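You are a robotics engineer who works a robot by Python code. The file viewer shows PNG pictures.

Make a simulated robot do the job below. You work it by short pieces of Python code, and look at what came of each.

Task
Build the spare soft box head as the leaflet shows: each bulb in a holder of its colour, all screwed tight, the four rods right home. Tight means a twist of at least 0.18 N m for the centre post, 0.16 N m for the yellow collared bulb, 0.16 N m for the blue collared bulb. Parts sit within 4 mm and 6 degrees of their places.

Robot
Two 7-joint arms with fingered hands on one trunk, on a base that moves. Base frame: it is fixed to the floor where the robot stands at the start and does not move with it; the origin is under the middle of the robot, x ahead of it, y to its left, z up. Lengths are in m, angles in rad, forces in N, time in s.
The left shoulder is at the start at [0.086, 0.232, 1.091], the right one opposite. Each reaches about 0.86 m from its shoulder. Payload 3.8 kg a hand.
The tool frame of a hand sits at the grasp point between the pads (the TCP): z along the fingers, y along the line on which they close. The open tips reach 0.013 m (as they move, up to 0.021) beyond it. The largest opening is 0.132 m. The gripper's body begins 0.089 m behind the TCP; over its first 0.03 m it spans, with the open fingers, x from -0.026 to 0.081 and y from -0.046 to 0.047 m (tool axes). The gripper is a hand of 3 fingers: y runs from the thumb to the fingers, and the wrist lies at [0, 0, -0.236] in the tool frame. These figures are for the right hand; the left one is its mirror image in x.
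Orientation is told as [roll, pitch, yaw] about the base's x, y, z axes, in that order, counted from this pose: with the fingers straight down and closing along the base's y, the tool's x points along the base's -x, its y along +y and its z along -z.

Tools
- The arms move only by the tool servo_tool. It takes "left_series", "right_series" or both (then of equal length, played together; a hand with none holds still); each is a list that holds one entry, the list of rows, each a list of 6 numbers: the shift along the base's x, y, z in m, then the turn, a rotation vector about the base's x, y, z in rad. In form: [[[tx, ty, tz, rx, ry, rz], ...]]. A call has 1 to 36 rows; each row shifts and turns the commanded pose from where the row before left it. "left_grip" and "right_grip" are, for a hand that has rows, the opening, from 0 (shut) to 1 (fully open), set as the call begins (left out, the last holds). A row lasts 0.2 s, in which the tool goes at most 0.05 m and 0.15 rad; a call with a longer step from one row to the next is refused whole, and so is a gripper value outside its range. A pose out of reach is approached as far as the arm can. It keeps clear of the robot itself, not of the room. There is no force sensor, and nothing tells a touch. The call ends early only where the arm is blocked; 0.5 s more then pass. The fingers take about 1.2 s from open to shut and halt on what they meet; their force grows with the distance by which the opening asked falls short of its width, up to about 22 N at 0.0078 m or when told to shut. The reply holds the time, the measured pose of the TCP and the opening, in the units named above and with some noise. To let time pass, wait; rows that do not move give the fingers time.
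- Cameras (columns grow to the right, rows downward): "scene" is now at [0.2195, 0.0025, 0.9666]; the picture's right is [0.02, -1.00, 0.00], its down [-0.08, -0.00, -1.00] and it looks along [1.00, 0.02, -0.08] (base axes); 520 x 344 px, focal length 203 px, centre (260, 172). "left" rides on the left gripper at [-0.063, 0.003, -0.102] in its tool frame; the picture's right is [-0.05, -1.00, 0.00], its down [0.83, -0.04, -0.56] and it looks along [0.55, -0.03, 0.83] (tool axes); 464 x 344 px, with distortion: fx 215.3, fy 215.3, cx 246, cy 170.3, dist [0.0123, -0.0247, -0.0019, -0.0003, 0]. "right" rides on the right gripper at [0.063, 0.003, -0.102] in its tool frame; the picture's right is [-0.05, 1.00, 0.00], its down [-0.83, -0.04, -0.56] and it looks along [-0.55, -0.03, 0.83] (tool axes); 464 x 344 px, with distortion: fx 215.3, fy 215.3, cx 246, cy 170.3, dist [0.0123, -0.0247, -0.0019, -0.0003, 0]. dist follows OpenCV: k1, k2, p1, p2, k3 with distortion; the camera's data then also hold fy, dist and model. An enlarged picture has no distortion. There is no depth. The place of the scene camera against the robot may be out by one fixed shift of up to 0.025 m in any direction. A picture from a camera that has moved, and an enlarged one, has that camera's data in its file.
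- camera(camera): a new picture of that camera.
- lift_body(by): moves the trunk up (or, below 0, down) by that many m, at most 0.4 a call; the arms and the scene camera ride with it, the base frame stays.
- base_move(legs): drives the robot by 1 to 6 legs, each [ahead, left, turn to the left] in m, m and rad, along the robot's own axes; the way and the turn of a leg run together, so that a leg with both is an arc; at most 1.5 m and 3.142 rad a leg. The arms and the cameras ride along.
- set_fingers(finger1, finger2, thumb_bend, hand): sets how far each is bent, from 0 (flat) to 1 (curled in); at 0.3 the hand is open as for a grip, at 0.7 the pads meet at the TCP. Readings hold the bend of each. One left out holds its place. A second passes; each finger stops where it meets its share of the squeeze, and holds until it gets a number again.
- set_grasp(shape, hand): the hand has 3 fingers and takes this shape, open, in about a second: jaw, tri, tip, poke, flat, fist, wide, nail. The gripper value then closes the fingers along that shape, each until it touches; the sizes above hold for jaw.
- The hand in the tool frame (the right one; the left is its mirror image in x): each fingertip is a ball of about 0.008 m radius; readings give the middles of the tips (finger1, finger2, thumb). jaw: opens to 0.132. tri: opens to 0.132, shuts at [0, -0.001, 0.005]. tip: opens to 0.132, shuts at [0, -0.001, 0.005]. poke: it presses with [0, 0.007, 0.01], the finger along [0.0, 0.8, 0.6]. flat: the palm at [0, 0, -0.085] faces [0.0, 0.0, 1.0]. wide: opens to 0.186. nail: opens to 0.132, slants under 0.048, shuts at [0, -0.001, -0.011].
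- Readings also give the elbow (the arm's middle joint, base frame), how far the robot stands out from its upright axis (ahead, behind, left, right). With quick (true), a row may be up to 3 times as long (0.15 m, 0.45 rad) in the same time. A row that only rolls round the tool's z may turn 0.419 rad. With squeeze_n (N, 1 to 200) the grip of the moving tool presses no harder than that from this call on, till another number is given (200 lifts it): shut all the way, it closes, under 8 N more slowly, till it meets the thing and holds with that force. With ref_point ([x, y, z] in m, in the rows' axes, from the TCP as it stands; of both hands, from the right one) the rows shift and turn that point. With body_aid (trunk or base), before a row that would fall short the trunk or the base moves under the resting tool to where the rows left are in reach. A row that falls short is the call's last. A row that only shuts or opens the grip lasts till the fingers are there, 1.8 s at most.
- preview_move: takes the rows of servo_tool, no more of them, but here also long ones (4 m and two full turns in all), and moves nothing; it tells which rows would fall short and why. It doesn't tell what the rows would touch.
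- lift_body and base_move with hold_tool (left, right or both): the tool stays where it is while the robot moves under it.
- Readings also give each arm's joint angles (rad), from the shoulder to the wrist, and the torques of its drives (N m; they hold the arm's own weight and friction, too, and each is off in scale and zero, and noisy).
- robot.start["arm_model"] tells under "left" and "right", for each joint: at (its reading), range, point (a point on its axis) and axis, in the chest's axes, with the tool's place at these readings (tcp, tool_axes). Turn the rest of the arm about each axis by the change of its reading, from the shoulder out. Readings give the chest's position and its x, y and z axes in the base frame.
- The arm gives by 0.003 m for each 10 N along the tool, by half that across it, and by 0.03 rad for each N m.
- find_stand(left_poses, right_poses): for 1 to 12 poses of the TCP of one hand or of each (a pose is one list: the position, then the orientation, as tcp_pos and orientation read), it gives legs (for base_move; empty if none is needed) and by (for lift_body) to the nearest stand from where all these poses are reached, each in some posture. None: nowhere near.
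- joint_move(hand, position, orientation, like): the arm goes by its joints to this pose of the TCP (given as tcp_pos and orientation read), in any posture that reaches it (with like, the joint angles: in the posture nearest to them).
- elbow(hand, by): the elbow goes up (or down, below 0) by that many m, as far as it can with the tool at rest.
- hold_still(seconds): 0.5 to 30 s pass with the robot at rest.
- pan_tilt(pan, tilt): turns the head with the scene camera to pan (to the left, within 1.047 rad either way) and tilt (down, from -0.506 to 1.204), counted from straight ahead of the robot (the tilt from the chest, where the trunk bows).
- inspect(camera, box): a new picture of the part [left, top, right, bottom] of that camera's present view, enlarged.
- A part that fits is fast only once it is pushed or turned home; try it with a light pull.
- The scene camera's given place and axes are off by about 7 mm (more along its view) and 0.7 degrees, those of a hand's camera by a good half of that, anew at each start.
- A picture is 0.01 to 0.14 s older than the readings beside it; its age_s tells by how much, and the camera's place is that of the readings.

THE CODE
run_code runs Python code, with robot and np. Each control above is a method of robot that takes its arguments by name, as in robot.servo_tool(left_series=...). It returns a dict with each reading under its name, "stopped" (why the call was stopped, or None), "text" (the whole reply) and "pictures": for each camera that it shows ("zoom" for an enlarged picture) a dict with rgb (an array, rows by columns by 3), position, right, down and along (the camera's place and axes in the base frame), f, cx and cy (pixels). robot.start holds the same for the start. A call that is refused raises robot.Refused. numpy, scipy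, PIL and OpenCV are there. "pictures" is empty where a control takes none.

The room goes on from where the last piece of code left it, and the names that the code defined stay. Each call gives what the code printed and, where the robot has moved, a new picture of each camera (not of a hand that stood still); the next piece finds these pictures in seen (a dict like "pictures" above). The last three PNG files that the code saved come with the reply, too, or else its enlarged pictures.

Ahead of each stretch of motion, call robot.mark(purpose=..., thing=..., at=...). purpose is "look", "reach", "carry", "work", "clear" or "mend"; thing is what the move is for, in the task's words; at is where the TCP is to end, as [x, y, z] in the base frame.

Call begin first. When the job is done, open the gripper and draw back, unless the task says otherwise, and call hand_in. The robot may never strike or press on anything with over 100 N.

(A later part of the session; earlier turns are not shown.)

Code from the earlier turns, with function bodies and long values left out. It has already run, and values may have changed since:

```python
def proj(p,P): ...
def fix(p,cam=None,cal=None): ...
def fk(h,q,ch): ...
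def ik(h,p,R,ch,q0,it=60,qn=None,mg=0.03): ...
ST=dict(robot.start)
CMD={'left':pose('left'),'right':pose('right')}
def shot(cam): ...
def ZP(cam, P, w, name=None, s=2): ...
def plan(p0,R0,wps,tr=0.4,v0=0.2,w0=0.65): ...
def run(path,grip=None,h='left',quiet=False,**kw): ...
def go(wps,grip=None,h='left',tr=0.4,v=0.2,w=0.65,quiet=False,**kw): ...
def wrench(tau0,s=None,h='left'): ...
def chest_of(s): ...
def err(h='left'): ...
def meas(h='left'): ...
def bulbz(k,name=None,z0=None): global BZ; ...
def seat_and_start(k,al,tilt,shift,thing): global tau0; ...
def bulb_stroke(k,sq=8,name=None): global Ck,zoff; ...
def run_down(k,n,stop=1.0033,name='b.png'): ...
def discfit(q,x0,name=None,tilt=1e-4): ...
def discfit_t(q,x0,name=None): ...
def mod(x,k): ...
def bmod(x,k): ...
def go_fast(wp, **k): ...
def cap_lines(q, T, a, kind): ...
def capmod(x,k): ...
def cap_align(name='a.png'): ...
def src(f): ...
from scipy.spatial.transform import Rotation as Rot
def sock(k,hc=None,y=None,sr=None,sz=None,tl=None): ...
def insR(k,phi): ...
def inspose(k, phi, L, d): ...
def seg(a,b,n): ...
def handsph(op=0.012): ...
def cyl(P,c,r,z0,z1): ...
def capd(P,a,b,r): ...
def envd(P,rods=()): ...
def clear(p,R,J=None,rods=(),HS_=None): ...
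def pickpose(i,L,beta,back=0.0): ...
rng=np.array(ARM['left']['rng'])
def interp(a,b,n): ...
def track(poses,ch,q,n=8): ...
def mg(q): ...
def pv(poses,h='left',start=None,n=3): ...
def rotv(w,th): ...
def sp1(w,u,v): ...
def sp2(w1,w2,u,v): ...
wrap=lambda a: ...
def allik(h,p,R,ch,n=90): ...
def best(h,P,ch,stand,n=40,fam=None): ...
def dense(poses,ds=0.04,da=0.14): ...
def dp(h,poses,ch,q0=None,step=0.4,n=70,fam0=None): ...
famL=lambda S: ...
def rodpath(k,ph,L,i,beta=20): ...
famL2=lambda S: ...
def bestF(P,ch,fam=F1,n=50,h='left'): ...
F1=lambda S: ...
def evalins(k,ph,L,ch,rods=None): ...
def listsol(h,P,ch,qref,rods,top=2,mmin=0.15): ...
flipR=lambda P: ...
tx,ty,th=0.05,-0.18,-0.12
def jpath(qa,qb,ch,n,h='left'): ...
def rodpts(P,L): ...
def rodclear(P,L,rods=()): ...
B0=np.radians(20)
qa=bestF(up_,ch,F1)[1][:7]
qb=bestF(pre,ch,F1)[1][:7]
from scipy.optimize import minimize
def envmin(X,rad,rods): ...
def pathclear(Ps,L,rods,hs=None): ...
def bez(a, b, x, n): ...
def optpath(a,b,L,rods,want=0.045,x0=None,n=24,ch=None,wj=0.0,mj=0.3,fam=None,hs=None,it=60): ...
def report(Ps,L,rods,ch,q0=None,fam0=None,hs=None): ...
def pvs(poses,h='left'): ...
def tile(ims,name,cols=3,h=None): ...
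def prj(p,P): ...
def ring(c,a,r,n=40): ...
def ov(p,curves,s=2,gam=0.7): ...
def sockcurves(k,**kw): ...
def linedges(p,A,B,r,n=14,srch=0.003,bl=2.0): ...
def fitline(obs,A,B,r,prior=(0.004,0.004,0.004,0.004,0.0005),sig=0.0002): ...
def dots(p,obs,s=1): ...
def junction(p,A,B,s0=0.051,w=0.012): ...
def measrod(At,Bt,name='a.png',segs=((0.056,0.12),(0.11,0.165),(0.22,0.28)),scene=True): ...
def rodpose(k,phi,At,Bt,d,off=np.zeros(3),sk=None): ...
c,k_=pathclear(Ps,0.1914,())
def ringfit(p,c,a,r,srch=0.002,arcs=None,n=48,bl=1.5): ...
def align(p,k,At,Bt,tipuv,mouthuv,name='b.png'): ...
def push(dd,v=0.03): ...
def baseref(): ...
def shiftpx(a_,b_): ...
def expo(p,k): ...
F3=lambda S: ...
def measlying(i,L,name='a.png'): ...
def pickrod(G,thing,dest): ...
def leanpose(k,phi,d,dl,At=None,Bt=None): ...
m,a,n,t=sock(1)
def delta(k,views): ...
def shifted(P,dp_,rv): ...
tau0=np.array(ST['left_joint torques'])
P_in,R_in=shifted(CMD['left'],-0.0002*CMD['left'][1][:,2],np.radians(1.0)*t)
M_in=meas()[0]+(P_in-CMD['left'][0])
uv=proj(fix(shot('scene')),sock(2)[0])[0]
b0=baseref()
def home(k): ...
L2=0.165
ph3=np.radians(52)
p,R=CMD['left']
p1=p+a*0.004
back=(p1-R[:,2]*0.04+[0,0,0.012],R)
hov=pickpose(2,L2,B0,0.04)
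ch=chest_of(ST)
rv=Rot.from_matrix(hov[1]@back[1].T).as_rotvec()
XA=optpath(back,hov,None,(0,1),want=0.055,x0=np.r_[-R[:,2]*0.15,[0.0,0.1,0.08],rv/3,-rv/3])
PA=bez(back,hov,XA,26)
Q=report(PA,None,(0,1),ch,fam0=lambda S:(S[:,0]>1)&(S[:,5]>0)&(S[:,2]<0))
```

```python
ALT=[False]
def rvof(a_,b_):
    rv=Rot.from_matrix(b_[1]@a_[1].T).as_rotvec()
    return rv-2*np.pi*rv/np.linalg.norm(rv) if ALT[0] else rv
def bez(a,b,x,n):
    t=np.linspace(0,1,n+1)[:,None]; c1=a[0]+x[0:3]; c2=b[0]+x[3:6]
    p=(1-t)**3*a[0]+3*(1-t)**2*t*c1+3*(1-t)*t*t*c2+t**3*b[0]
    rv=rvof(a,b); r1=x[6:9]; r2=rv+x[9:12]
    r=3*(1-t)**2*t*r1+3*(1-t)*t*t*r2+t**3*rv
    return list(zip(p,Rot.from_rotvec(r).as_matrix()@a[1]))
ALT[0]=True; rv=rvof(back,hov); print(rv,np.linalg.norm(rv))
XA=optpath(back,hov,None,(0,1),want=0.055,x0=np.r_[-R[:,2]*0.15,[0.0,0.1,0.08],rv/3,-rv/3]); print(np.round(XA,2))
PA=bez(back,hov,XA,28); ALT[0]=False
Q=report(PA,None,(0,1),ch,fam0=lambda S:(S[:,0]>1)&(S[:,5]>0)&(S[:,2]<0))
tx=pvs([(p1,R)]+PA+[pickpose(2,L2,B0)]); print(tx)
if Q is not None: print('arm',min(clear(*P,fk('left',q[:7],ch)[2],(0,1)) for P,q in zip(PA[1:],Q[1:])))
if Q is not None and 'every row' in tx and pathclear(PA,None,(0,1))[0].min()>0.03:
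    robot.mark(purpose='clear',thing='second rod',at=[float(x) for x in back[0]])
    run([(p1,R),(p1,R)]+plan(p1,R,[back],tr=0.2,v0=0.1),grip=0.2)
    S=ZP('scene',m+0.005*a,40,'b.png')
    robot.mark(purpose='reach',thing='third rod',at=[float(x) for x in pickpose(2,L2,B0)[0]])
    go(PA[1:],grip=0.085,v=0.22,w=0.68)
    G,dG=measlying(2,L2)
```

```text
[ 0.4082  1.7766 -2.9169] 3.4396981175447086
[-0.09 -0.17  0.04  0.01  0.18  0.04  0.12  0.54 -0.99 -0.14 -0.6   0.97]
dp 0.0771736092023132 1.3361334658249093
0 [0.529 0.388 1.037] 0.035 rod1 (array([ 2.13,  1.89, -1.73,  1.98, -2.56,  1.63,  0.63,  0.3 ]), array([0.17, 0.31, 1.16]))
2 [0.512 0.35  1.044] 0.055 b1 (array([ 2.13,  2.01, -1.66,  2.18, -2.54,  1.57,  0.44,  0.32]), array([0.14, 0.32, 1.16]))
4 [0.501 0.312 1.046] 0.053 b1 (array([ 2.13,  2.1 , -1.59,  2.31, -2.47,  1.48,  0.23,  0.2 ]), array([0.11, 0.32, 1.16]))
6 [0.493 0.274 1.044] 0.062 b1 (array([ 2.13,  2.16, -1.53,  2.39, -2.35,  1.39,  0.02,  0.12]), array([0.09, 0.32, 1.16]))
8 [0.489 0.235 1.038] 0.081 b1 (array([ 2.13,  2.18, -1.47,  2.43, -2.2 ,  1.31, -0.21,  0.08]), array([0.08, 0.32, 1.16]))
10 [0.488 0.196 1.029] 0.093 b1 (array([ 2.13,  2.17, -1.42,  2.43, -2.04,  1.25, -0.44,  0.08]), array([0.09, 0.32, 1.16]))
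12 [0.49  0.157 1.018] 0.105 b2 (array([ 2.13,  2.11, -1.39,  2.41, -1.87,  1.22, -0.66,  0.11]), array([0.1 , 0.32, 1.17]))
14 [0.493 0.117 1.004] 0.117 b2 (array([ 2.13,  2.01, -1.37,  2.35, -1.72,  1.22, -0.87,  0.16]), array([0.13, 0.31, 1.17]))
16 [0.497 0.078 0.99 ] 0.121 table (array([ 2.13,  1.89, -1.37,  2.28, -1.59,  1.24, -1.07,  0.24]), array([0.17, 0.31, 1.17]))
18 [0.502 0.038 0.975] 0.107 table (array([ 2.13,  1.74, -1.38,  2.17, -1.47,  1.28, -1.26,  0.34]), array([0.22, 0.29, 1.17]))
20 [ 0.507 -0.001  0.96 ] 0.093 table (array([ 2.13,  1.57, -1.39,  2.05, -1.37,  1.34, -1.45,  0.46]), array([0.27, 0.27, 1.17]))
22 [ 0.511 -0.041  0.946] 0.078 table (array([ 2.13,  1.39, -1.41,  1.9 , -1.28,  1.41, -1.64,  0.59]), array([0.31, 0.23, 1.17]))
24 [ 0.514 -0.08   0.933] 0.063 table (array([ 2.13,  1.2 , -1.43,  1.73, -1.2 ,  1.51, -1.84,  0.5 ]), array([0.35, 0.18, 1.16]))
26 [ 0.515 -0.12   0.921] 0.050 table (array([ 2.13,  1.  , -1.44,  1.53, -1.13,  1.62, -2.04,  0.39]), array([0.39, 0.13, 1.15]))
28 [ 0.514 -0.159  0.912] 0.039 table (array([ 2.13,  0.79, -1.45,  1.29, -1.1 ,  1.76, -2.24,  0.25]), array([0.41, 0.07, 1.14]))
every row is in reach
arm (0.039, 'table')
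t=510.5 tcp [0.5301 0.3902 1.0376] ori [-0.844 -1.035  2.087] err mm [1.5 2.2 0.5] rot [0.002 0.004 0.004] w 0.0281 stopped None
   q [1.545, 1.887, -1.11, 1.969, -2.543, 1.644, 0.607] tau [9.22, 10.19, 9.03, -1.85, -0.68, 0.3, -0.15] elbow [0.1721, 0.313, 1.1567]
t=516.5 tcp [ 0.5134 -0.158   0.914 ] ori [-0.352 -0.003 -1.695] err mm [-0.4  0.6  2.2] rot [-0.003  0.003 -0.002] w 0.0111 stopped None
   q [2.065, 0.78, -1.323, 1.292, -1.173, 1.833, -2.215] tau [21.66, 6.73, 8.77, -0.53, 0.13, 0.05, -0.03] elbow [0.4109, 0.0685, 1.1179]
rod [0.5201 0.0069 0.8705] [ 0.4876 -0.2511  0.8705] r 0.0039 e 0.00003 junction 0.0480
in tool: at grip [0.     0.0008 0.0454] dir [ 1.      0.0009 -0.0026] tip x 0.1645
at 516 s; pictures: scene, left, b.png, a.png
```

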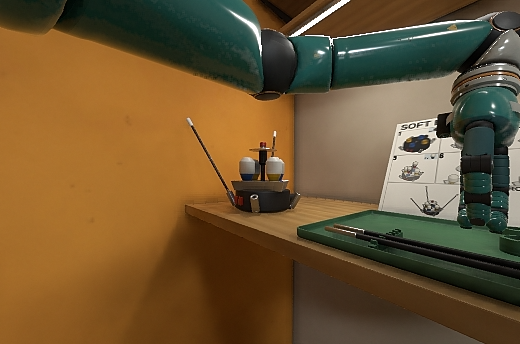

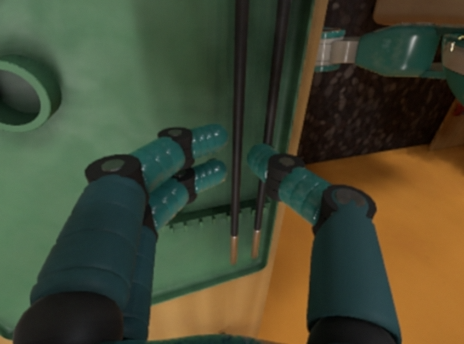

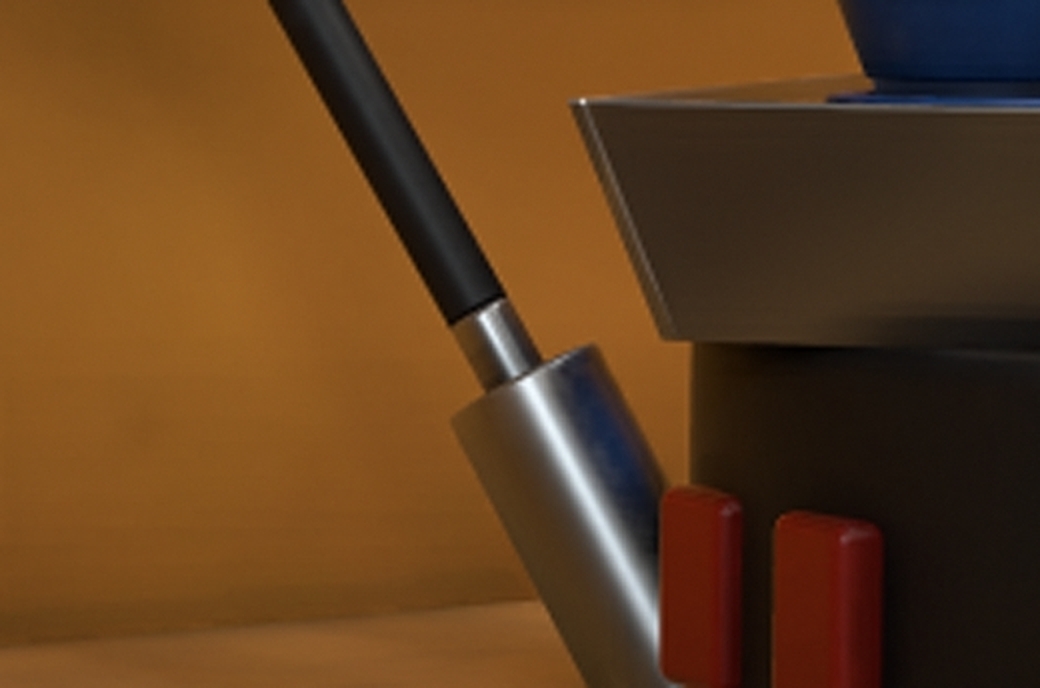

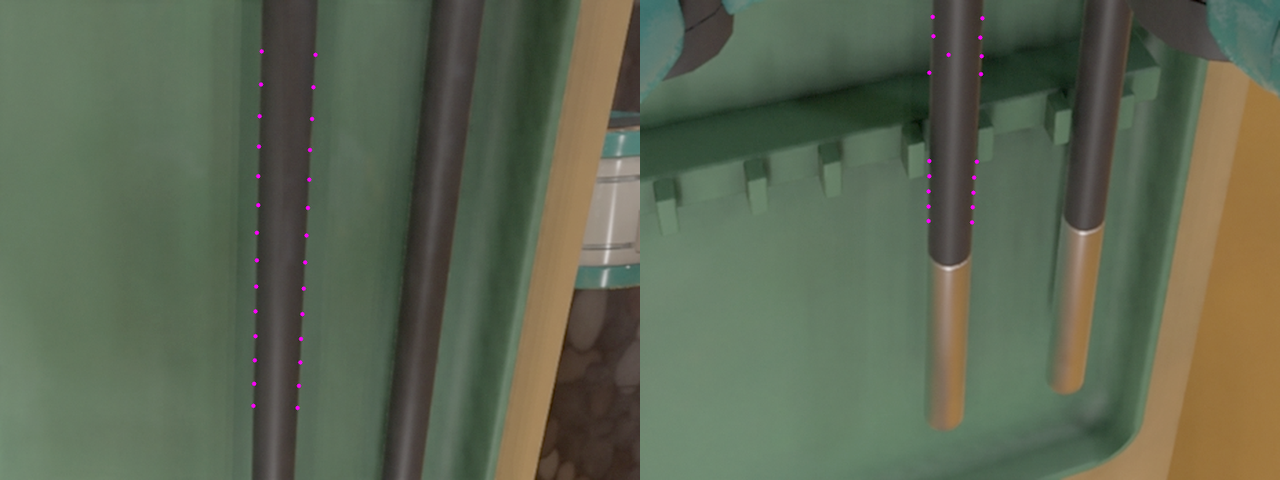

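```python
if pickrod(G,'third rod',inspose(3,ph3,L2,0)[0]):
    Lg=L2; RA,RB=measrod(np.array([L2,0,0.004]),np.array([-0.1,0,0.004]),segs=((0.056,0.10),(0.10,0.14)))
    cur=CMD['left']; pre=rodpose(3,ph3,RA,RB,0.035); near=rodpose(3,ph3,RA,RB,0.008)
    X3=optpath(cur,pre,RA[0],(0,1)); Ps=bez(cur,pre,X3,24); print(np.round(X3,2))
    Q=report(Ps+[near,rodpose(3,ph3,RA,RB,-0.02),rodpose(3,ph3,RA,RB,-0.048)],RA[0],(0,1),ch,q0=np.array(ST['left_joint angles']))
    print(pvs(Ps[1:]+[near,rodpose(3,ph3,RA,RB,-0.05)]))
```

```text
t=518.0 tcp [ 0.5027 -0.1566  0.8742] ori [-0.35  -0.003 -1.694] err mm [1.6 0.4 0.9] rot [-0.003  0.001 -0.001] w 0.0111 stopped None
   q [1.998, 0.798, -1.333, 1.377, -1.211, 1.761, -2.182] tau [21.12, 5.36, 8.67, -0.45, 0.19, 0.08, -0.02] elbow [0.413, 0.0801, 1.0977]
[-0.45 -1.18 -0.97  0.25  0.05 -0.08]
t=519.1 tcp [ 0.5015 -0.157   0.8727] ori [-0.35  -0.003 -1.694] err mm [ 0.7 -0.   0.3] rot [-0.003  0.001 -0.001] w 0.0028 stopped None
   q [1.995, 0.798, -1.333, 1.381, -1.211, 1.758, -2.178] tau [21.31, 7.06, 8.97, -0.69, -0.05, -0.24, -0.06] elbow [0.4099, 0.0794, 1.0988]
[[-0.0122, 0.0091, 0.0054], [0.0127, 0.0094, 0.0049], [0.0004, -0.0102, 0.0042]]
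t=520.7 tcp [ 0.502  -0.1569  0.9367] ori [-0.347 -0.002 -1.693] err mm [ 1.2  0.1 -0.7] rot [-0.002 -0.002 -0.   ] w 0.003 stopped None
   q [2.136, 0.824, -1.361, 1.353, -1.1, 1.827, -2.178] tau [21.27, 5.12, 8.55, -1.71, 0.21, 0.25, -0.06] elbow [0.4099, 0.0753, 1.1402]
[[-0.0122, 0.0091, 0.0054], [0.0127, 0.0094, 0.0049], [0.0004, -0.0102, 0.0042]]
r 0.0039 res 0.00009 junction [0.0488 0.0494]
tip in tool [0.1666 0.0014 0.0011] dir [ 0.9999  0.0096 -0.0051] at grip [ 0.     -0.0002  0.002 ]
[ 0.09  0.07  0.04 -0.12 -0.08  0.   -0.21 -0.44  0.38 -0.19  0.42 -0.23]
dp 0.19073029411964892 0.585299443091042
0 [ 0.501 -0.157  0.937] 0.065 table (array([ 2.13,  0.82, -1.37,  1.35, -1.1 ,  1.82, -2.18,  0.19]), array([0.41, 0.08, 1.14]))
2 [ 0.523 -0.138  0.948] 0.077 table (array([ 2.13,  0.93, -1.35,  1.42, -1.14,  1.73, -2.14,  0.28]), array([0.4 , 0.11, 1.15]))
4 [ 0.543 -0.118  0.96 ] 0.076 table (array([ 2.13,  1.05, -1.34,  1.49, -1.17,  1.62, -2.09,  0.39]), array([0.38, 0.14, 1.16]))
6 [ 0.562 -0.097  0.974] 0.074 table (array([ 2.13,  1.17, -1.33,  1.58, -1.2 ,  1.48, -2.05,  0.52]), array([0.36, 0.18, 1.16]))
8 [ 0.579 -0.075  0.989] 0.072 table (array([ 2.01,  1.28, -1.16,  1.66, -1.3 ,  1.42, -1.97,  0.59]), array([0.34, 0.21, 1.15]))
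10 [ 0.595 -0.052  1.005] 0.069 table (array([ 1.89,  1.37, -1.02,  1.73, -1.38,  1.32, -1.9 ,  0.69]), array([0.32, 0.24, 1.13]))
12 [ 0.612 -0.029  1.02 ] 0.066 table (array([ 1.77,  1.45, -0.9 ,  1.79, -1.46,  1.2 , -1.82,  0.72]), array([0.29, 0.26, 1.13]))
14 [ 0.629 -0.005  1.034] 0.065 table (array([ 1.65,  1.52, -0.79,  1.84, -1.55,  1.07, -1.73,  0.68]), array([0.27, 0.28, 1.12]))
16 [0.647 0.018 1.047] 0.057 refl (array([ 1.53,  1.56, -0.7 ,  1.87, -1.67,  0.95, -1.62,  0.65]), array([0.26, 0.29, 1.11]))
18 [0.667 0.04  1.058] 0.046 refl (array([ 1.41,  1.56, -0.59,  1.87, -1.83,  0.87, -1.48,  0.64]), array([0.25, 0.29, 1.1 ]))
20 [0.689 0.062 1.067] 0.045 refl (array([ 1.36,  1.54, -0.55,  1.86, -2.03,  0.83, -1.33,  0.66]), array([0.25, 0.29, 1.09]))
22 [0.714 0.083 1.072] 0.044 leaf (array([ 1.36,  1.5 , -0.56,  1.82, -2.22,  0.82, -1.2 ,  0.64]), array([0.26, 0.29, 1.08]))
24 [0.743 0.103 1.073] 0.046 leaf (array([ 1.36,  1.4 , -0.54,  1.74, -2.41,  0.87, -1.14,  0.45]), array([0.28, 0.27, 1.06]))
26 [0.729 0.126 1.026] 0.020 refl (array([ 1.12,  1.4 , -0.4 ,  1.79, -2.48,  0.79, -1.12,  0.38]), array([0.25, 0.29, 1.03]))
every row is in reach
at 521 s; pictures: scene, left, a.png
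```

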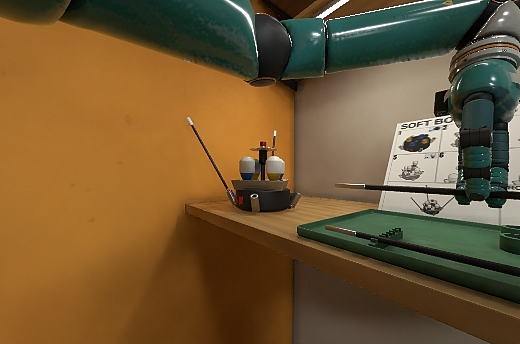

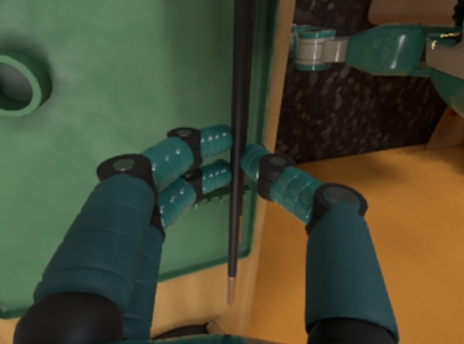

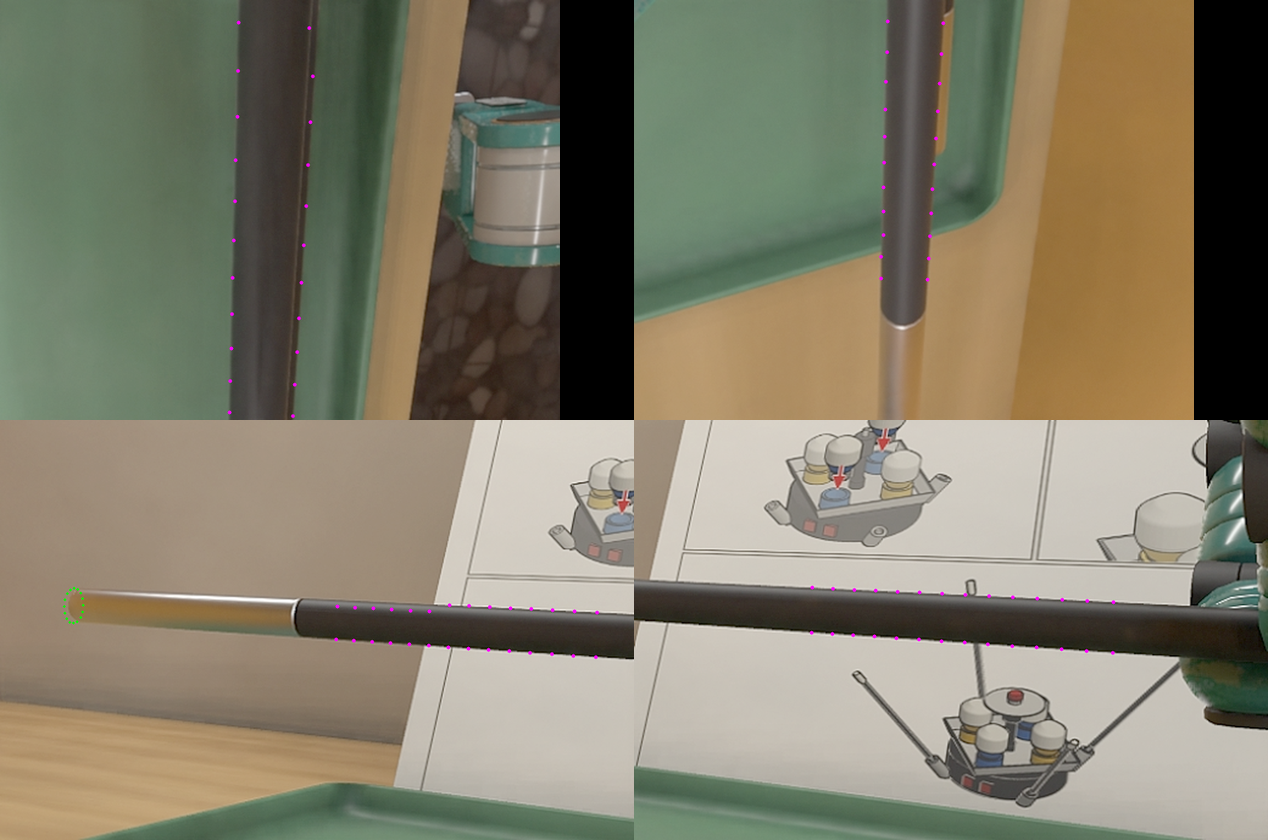

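```python
go([(p,R) for p,R in Ps[1:]]+[(near[0],near[1],0.05)],v=0.18,w=0.55)
print(err(),ST['left_fingertips'])
m,a,n,t=sock(3)
I0=ZP('left',m+0.012*a,50,'a.png'); S0=ZP('scene',m+0.005*a,40,'c.png')
```

```text
t=525.7 tcp [0.7369 0.1158 1.0505] ori [ 0.905 -1.056 -1.022] err mm [1.1 1.6 0.6] rot [0.002 0.001 0.002] w 0.0032 stopped None
   q [1.681, 1.587, -1.148, 1.78, -2.519, 0.648, -0.782] tau [14.34, 9.83, 10.35, -1.51, -0.48, -0.6, -0.1] elbow [0.2569, 0.2839, 1.13]
(array([0.0019, 0.0019, 0.0003]), array([0.0008, 0.0007, 0.002 ])) [[-0.0119, 0.0078, 0.0051], [0.0127, 0.0094, 0.0049], [0.0004, -0.0102, 0.0042]]
at 526 s; pictures: scene, left, a.png, c.png
```

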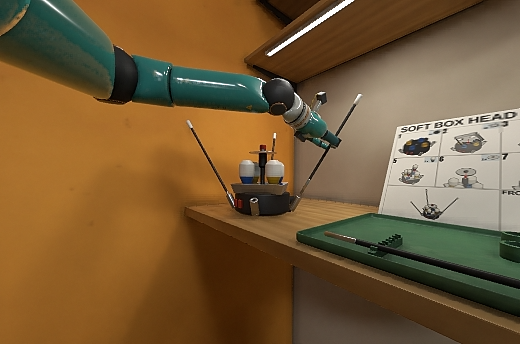

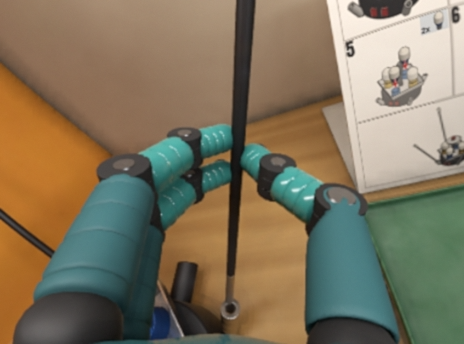

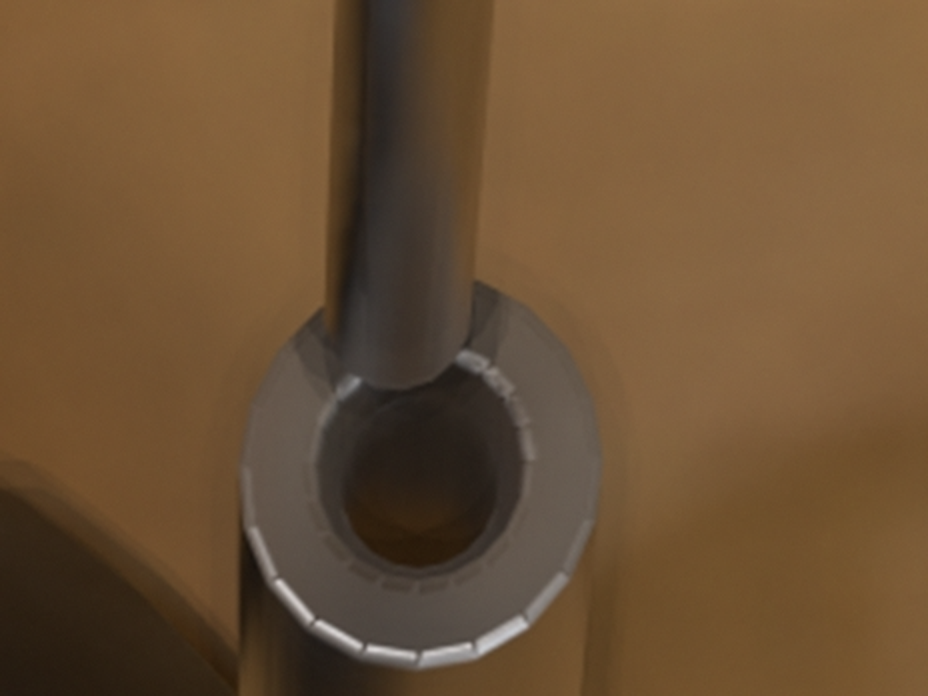

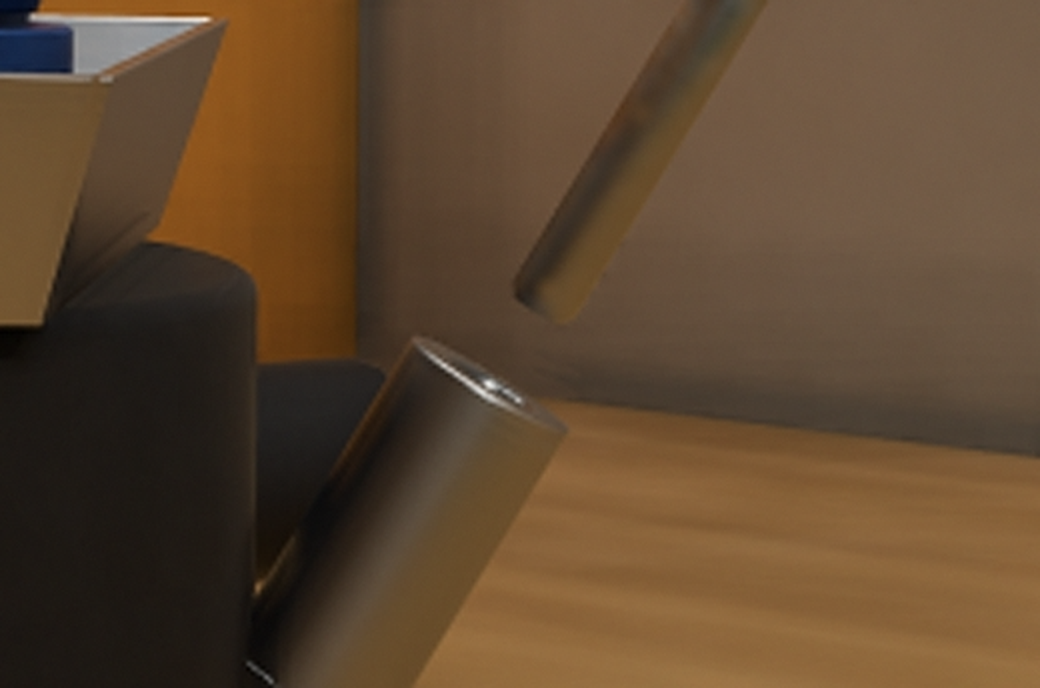

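```python
cor,d=delta(3,[(I0,(398,311),(421.5,459),1),(S0,(540,311),(492,385),1)])
if np.linalg.norm(cor)<0.006:
    P0=CMD['left']
    go([shifted(P0,cor-a*0.002,0*t),shifted(P0,cor-a*(d-0.002),0*t)],v=0.025,tr=0.2)
    tau0=np.array(ST['left_joint torques'])
    I1=ZP('left',m+0.012*a,50); S1=ZP('scene',m+0.005*a,40)
    tile([ov(I1,[],s=1),ov(S1,[],s=1)[:,200:900]],'a.png',cols=2,h=600)
```

```text
d 0.0097  off n 0.47 t 3.47 mm res [-0.06  0.04  0.08  0.02]
t=526.8 tcp [0.7319 0.1166 1.0431] ori [ 0.905 -1.056 -1.022] err mm [ 1.3  0.5 -0.4] rot [0.002 0.001 0.002] w 0.0032 stopped None
   q [1.655, 1.599, -1.141, 1.803, -2.552, 0.644, -0.747] tau [14.0, 10.38, 10.83, -1.17, -0.58, -0.36, -0.03] elbow [0.2514, 0.2853, 1.1246]
at 527 s; pictures: scene, left, a.png
```

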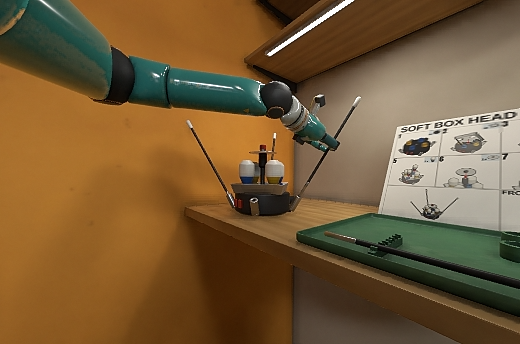

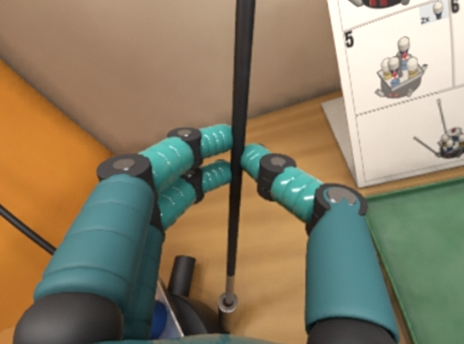

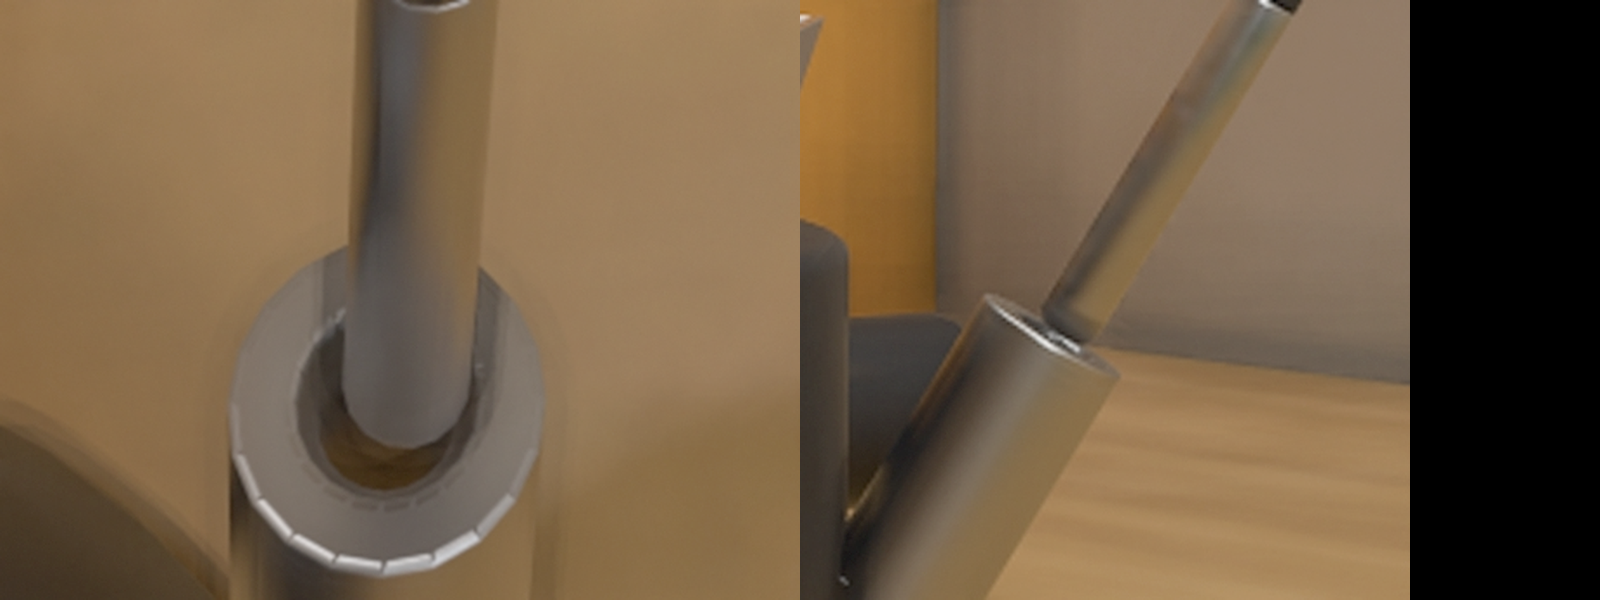

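```python
cor,d=delta(3,[(I1,np.array((407,380))/0.862,np.array((387.5,394))/0.862,1),(S1,np.array((1066,331))/0.872,np.array((1052,336))/0.872,1)])
P_in,R_in=shifted(CMD['left'],cor-a*(d-0.0015),0*t)
M_in=meas()[0]+(P_in-CMD['left'][0])
robot.mark(purpose='work',thing='third rod',at=[float(x) for x in P_in-a*0.042])
b0=baseref()
def home(k):
    go([(P_in,R_in,0.01),(P_in-a*0.014,R_in,0.03)],tr=0.2,quiet=True)
    W=wrench(tau0); F=-W[:3]@a; print('moved %.1f F %.1f'%((M_in-meas()[0])@a*1000,F),W)
    if F>5: return False
    dd=0.048; go([(P_in-a*0.036,R_in,0.045),(P_in-a*dd,R_in,0.015)],tr=0.2,quiet=True)
    W=wrench(tau0); F=-W[:3]@a; print('moved %.1f F %.1f'%((M_in-meas()[0])@a*1000,F),W)
    if F<7:
        dd+=(12-max(F,0))/2200; F=push(dd,0.012)
    print('base shift',shiftpx(b0,baseref()))
    J=ZP('left',sock(k)[0]+0.012*a,50); print('exposed',expo(J,k)); S=ZP('scene',sock(k)[0]+0.005*a,40)
    tile([ov(J,[],s=1),ov(S,[],s=1)[:,200:900]],'a.png',cols=2,h=600)
    return True
if np.linalg.norm(cor)<0.003: print(home(3))
```

```text
d 0.0015  off n 1.09 t -0.62 mm res [ 0.06 -0.04 -0.07 -0.02]
moved 13.8 F 0.8 [-0.42  1.23 -0.23 -0.12 -0.01 -0.44]
moved 41.8 F 11.4 [ -4.     4.06 -10.     0.06  -0.67   0.25]
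base shift [-0.38  0.38]
exposed (np.float64(0.009000000000000001), array([0.6918, 0.1892, 0.8985]))
True
at 530 s; pictures: scene, left, a.png
```

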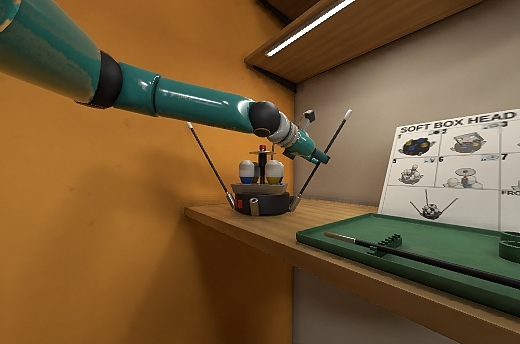

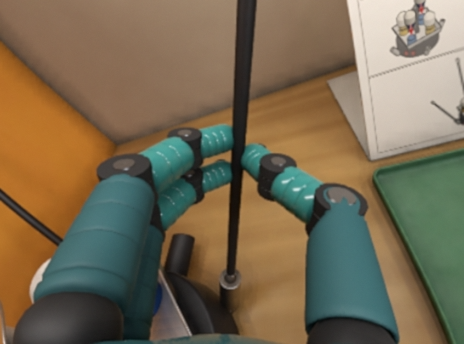

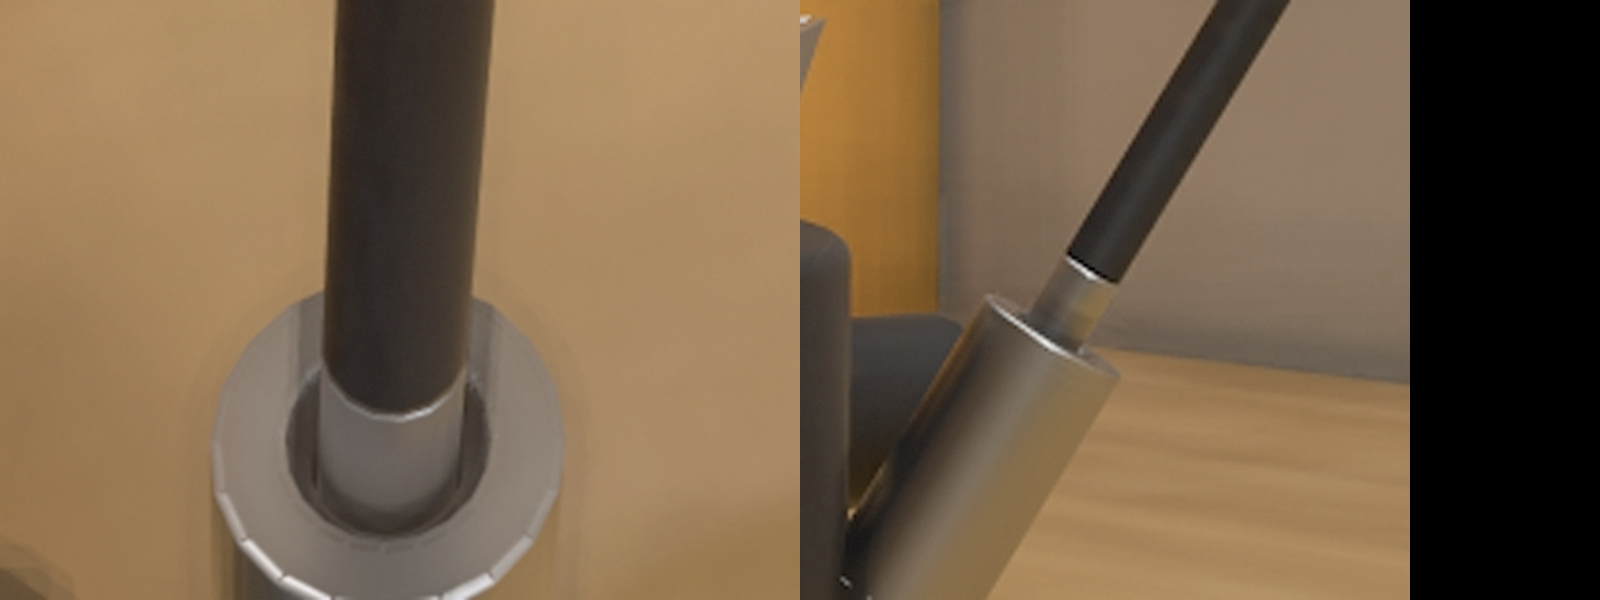

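```python
ch=chest_of(ST); L4=0.15; ROD=(0,1,3)
At=np.array([L4,0,0.004]); Bt=np.array([-0.1,0,0.004])
for B4 in (0,15):
    pk=pickpose(1,L4,np.radians(B4)); up_=(pk[0]+[0,0,0.07],pk[1]); sa=bestF(up_,ch,F1)[1]; print('pick',B4,np.round(sa,2))
for ph in (80,95,110,125,140):
    o=[bestF(rodpose(2,np.radians(ph),At,Bt,d),ch,F3) for d in (0.035,-0.045)]
    print(ph,[(round(float(m_),2),None if s is None else np.round(s[:7],2)) for m_,s in o], None if o[1][1] is None else (np.round(o[1][1][8:],2),clear(*rodpose(2,np.radians(ph),At,Bt,-0.045),fk('left',o[1][1][:7],ch)[2],ROD)))
ph2=np.radians(105); pre=rodpose(2,ph2,At,Bt,0.035)
pk=pickpose(1,L4,0); up_=(pk[0]+[0,0,0.07],pk[1])
qa=bestF(up_,ch,F1)[1][:7]; S=allik('left',*pre,ch,90); S=S[F3(S)&(S[:,7]>0.25)]; qb=S[np.linalg.norm(S[:,:7]-qa,axis=1).argmin(),:7]; print(np.round(qa,2),np.round(qb,2))
Ps=[up_]+jpath(qa,qb,ch,16); c,k_=pathclear(Ps,L4,ROD)
for P,ci,ki in zip(Ps,c,k_): print(np.round(P[0],3),'tip',np.round(P[0]+P[1]@At,3),'z',np.round(P[1][:,2],2),'%.3f'%ci,ki)
```

```text
pick 0 [ 2.38  1.07 -1.66  1.86 -1.18  1.39 -2.    0.59  0.36  0.13  1.22]
pick 15 [ 2.46  0.94 -1.88  1.59 -0.86  1.47 -2.26  0.5   0.37  0.09  1.24]
code140:3: RuntimeWarning: invalid value encountered in divide
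  w=np.cross(R@dr,-a); R=Rot.from_rotvec(w/np.linalg.norm(w)*np.arcsin(np.linalg.norm(w))).as_matrix()@R
80 [(-1.0, None), (-1.0, None)] None
95 [(-1.0, None), (-1.0, None)] None
110 [(-1.0, None), (-1.0, None)] None
125 [(-1.0, None), (-1.0, None)] None
140 [(-1.0, None), (-1.0, None)] None
Traceback (most recent call last):
  File "code166", line 10, in <module>
    qa=bestF(up_,ch,F1)[1][:7]; S=allik('left',*pre,ch,90); S=S[F3(S)&(S[:,7]>0.25)]; qb=S[np.linalg.norm(S[:,:7]-qa,axis=1).argmin(),:7]; print(np.round(qa,2),np.round(qb,2))
                                                                                           ~~~~~~~~~~~~~~~~~~~~~~~~~~~~~~~~~~~~~~~~^^
ValueError: attempt to get argmin of an empty sequence
at 530 s; pictures: none, as the robot has not moved
```

```python
At=np.array([L4,0.0001,0.004])
for ph in (80,95,110,125,140):
    o=[bestF(rodpose(2,np.radians(ph),At,Bt,d),ch,F3) for d in (0.035,-0.045)]
    print(ph,[(round(float(m_),2),None if s is None else np.round(s[:7],2)) for m_,s in o], None if o[1][1] is None else (np.round(o[1][1][8:],2),clear(*rodpose(2,np.radians(ph),At,Bt,-0.045),fk('left',o[1][1][:7],ch)[2],ROD)))
ph2=np.radians(105); pre=rodpose(2,ph2,At,Bt,0.035)
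pk=pickpose(1,L4,0); up_=(pk[0]+[0,0,0.07],pk[1])
qa=bestF(up_,ch,F1)[1][:7]; S=allik('left',*pre,ch,90); S=S[F3(S)&(S[:,7]>0.25)]; qb=S[np.linalg.norm(S[:,:7]-qa,axis=1).argmin(),:7]; print(np.round(qa,2),np.round(qb,2))
Ps=[up_]+jpath(qa,qb,ch,16); c,k_=pathclear(Ps,L4,ROD)
for P,ci,ki in zip(Ps,c,k_): print(np.round(P[0],3),'tip',np.round(P[0]+P[1]@At,3),'z',np.round(P[1][:,2],2),'%.3f'%ci,ki)
```

```text
80 [(0.39, array([ 0.61,  2.18, -0.88,  1.54, -2.46, -1.48, -1.09])), (0.18, array([ 2.13,  1.88, -2.34,  1.32, -2.68, -1.47, -1.07]))] (array([0.17, 0.31, 1.15]), (0.03, 'b1'))
95 [(0.36, array([ 1.37,  2.21, -1.56,  1.79, -2.42, -1.23, -1.18])), (0.57, array([ 0.61,  2.  , -0.98,  1.56, -2.29, -1.34, -1.32]))] (array([0.15, 0.31, 1.17]), (0.042, 'b1'))
110 [(0.3, array([ 1.2 ,  2.27, -1.54,  2.  , -2.05, -1.19, -1.52])), (0.54, array([ 1.12,  2.03, -1.55,  1.79, -2.03, -1.26, -1.58]))] (array([0.13, 0.31, 1.17]), (0.058, 'b1'))
125 [(0.3, array([ 1.12,  2.26, -1.55,  2.2 , -1.7 , -1.25, -1.85])), (0.54, array([ 0.61,  2.03, -1.14,  1.97, -1.66, -1.35, -1.89]))] (array([0.14, 0.31, 1.18]), (0.066, 'b1'))
140 [(0.17, array([ 2.13,  2.35, -2.38,  2.34, -1.59, -1.  , -2.18])), (0.4, array([ 0.28,  1.95, -0.79,  2.11, -1.38, -1.46, -2.15]))] (array([0.15, 0.32, 1.15]), (0.075, 'b1'))
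[ 2.38  1.07 -1.66  1.86 -1.18  1.39 -2.  ] [ 1.86  2.29 -1.96  1.93 -2.41 -1.03 -1.24]
[ 0.475 -0.138  0.945] tip [0.494 0.01  0.941] z [-0.  0. -1.] 0.079 table
[ 0.511 -0.133  0.937] tip [0.514 0.016 0.916] z [ 0.1  -0.12 -0.99] 0.057 table
[ 0.546 -0.122  0.934] tip [0.536 0.023 0.895] z [ 0.21 -0.22 -0.95] 0.037 table
[ 0.578 -0.106  0.935] tip [0.56  0.032 0.879] z [ 0.32 -0.3  -0.9 ] 0.021 table
[ 0.607 -0.085  0.94 ] tip [0.583 0.045 0.867] z [ 0.43 -0.36 -0.83] 0.009 table
[ 0.63  -0.06   0.947] tip [0.606 0.06  0.86 ] z [ 0.53 -0.4  -0.74] 0.002 table
[ 0.647 -0.032  0.957] tip [0.626 0.078 0.857] z [ 0.62 -0.43 -0.65] -0.001 table
[ 0.658 -0.003  0.968] tip [0.642 0.097 0.858] z [ 0.7  -0.45 -0.55] -0.000 table
[0.662 0.027 0.981] tip [0.653 0.118 0.862] z [ 0.76 -0.47 -0.45] 0.004 table
[0.658 0.056 0.994] tip [0.659 0.139 0.869] z [ 0.8  -0.48 -0.35] 0.011 table
[0.647 0.083 1.006] tip [0.659 0.159 0.877] z [ 0.83 -0.5  -0.25] 0.019 table
[0.63  0.108 1.018] tip [0.653 0.176 0.887] z [ 0.84 -0.52 -0.16] 0.018 refl
[0.606 0.129 1.029] tip [0.64  0.192 0.897] z [ 0.83 -0.55 -0.08] -0.002 refl
[0.577 0.147 1.039] tip [0.621 0.203 0.907] z [ 0.81 -0.58 -0.01] -0.021 refl
[0.543 0.162 1.046] tip [0.596 0.211 0.915] z [ 0.78 -0.62  0.05] -0.009 refl
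[0.504 0.173 1.053] tip [0.565 0.216 0.923] z [ 0.74 -0.66  0.1 ] 0.015 refl
[0.462 0.18  1.058] tip [0.529 0.216 0.928] z [ 0.69 -0.71  0.13] 0.046 refl
at 530 s; pictures: none, as the robot has not moved
```

```python
def jbez(qa,qb,x,n):
    t=np.linspace(0,1,n+1)[:,None]; c1=qa+(qb-qa)/3+x[:7]; c2=qb-(qb-qa)/3+x[7:]
    return (1-t)**3*qa+3*(1-t)**2*t*c1+3*(1-t)*t*t*c2+t**3*qb
def optj(qa,qb,L,rods,want=0.055,n=20,mj=0.25):
    Pa,Pb=fk('left',qa,ch)[:2],fk('left',qb,ch)[:2]; t=np.linspace(0,1,n+1)
    w=np.minimum(want,np.minimum(pathclear([Pa],L,rods)[0][0]+0.15*t,pathclear([Pb],L,rods)[0][0]+0.15*(1-t)))
    def cost(x):
        Q=jbez(qa,qb,x,n); Ps=[fk('left',q,ch)[:2] for q in Q]; p=np.array([P[0] for P in Ps]); R=Rot.from_matrix([P[1] for P in Ps])
        c=n*np.sum(np.diff(p,axis=0)**2)+0.04*n*np.sum((R[1:]*R[:-1].inv()).magnitude()**2)+0.01*n*np.sum(np.diff(Q,axis=0)**2)
        c+=300*np.sum(np.maximum(w-pathclear(Ps,L,rods)[0],0)**2)+5*np.sum(np.maximum(mj-np.minimum(Q-rng[:,0],rng[:,1]-Q),0)**2)
        return c
    return minimize(cost,np.zeros(14),method='L-BFGS-B',options=dict(maxiter=50)).x
p,R=CMD['left']; p1=p+a*0.004; back=(p1-R[:,2]*0.04+[0,0,0.012],R); hov=pickpose(1,L4,0,0.04)
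rv=rvof(back,hov); XA=optpath(back,hov,None,ROD,want=0.055,x0=np.r_[-R[:,2]*0.12,[0.0,0.05,0.08],rv/3,-rv/3])
lead=bez(back,hov,XA,6)+[pk,up_]
VAR={}
for ph in (95,110,125):
    ph2=np.radians(ph); pre=rodpose(2,ph2,At,Bt,0.035)
    S=allik('left',*pre,ch,90); S=S[F3(S)&(S[:,7]>0.24)]
    qa=np.array(ik('left',*up_,ch,np.array([2.1,1.07,-1.3,1.86,-1.3,1.5,-1.9]))[0]); qb=S[np.abs(S[:,0]-1.6).argmin(),:7]
    x=optj(qa,qb,L4,ROD); Q=jbez(qa,qb,x,24); Ps=[fk('left',q,ch)[:2] for q in Q]; VAR[ph]=(Q,Ps)
    print(ph,np.round(qa,2),np.round(qb,2),'clear',np.round(pathclear(Ps,L4,ROD)[0].min(),3))
    print(pvs(lead+Ps[1:]+[rodpose(2,ph2,At,Bt,-0.048)]))
```

```text
95 [ 2.13  1.06 -1.33  1.86 -1.31  1.59 -1.94] [ 1.58  2.21 -1.71  1.79 -2.49 -1.19 -1.13] clear 0.046
every row is in reach
110 [ 2.13  1.06 -1.33  1.86 -1.31  1.59 -1.94] [ 1.58  2.28 -1.81  2.   -2.18 -1.08 -1.44] clear 0.046
every row is in reach
125 [ 2.13  1.06 -1.33  1.86 -1.31  1.59 -1.94] [ 1.58  2.29 -1.9   2.2  -1.82 -1.09 -1.81] clear 0.046
every row is in reach
at 530 s; pictures: scene
```

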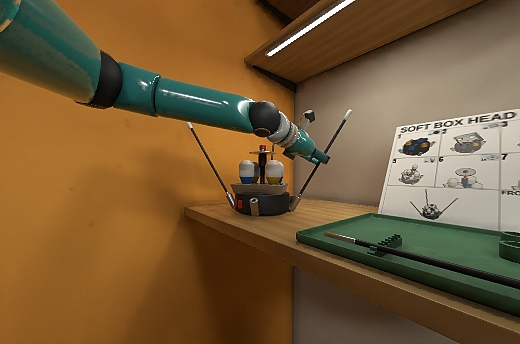

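```python
PA=bez(back,hov,XA,22); c,k_=pathclear(PA,None,ROD); print(np.round(c,3))
tx=pvs([(p1,R)]+PA+[pk]); print(tx)
if 'every row' in tx and c.min()>0.028:
    robot.mark(purpose='clear',thing='third rod',at=[float(x) for x in back[0]])
    run([(p1,R),(p1,R)]+plan(p1,R,[back],tr=0.2,v0=0.1),grip=0.2)
    S=ZP('scene',m+0.005*a,40,'b.png')
    robot.mark(purpose='reach',thing='fourth rod',at=[float(x) for x in pk[0]])
    go(PA[1:],grip=0.1,v=0.22,w=0.68)
    G,dG=measlying(1,L4)
```

```text
[0.033 0.039 0.046 0.057 0.066 0.076 0.088 0.1   0.113 0.115 0.111 0.106 0.101 0.097 0.092 0.087 0.082 0.077 0.072 0.066 0.061 0.055 0.049]
every row is in reach
t=531.4 tcp [0.6817 0.138  1.0298] ori [ 0.907 -1.056 -1.025] err mm [ 0.5 -0.1 -0.2] rot [ 0.002 -0.     0.001] w 0.0273 stopped None
   q [1.515, 1.766, -1.087, 1.977, -2.648, 0.607, -0.602] tau [11.65, 11.3, 10.12, -1.48, -0.39, -0.14, -0.11] elbow [0.2047, 0.3067, 1.1406]
t=534.8 tcp [ 0.4755 -0.139   0.9151] ori [-0.002 -0.003 -1.692] err mm [ 0.3 -0.6  0.6] rot [-0.003  0.002  0.001] w 0.0134 stopped None
   q [2.059, 1.044, -1.283, 1.885, -1.374, 1.597, -1.915] tau [17.47, 5.55, 9.03, -1.42, -0.11, -0.22, -0.11] elbow [0.3773, 0.1472, 1.1356]
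rod [0.4944 0.0104 0.8705] [ 0.4623 -0.2476  0.8705] r 0.0039 e 0.00008 junction 0.0503
in tool: at grip [ 0.     -0.0005  0.0445] dir [ 1.     0.002 -0.003] tip x 0.1504
at 535 s; pictures: scene, left, b.png, a.png
```

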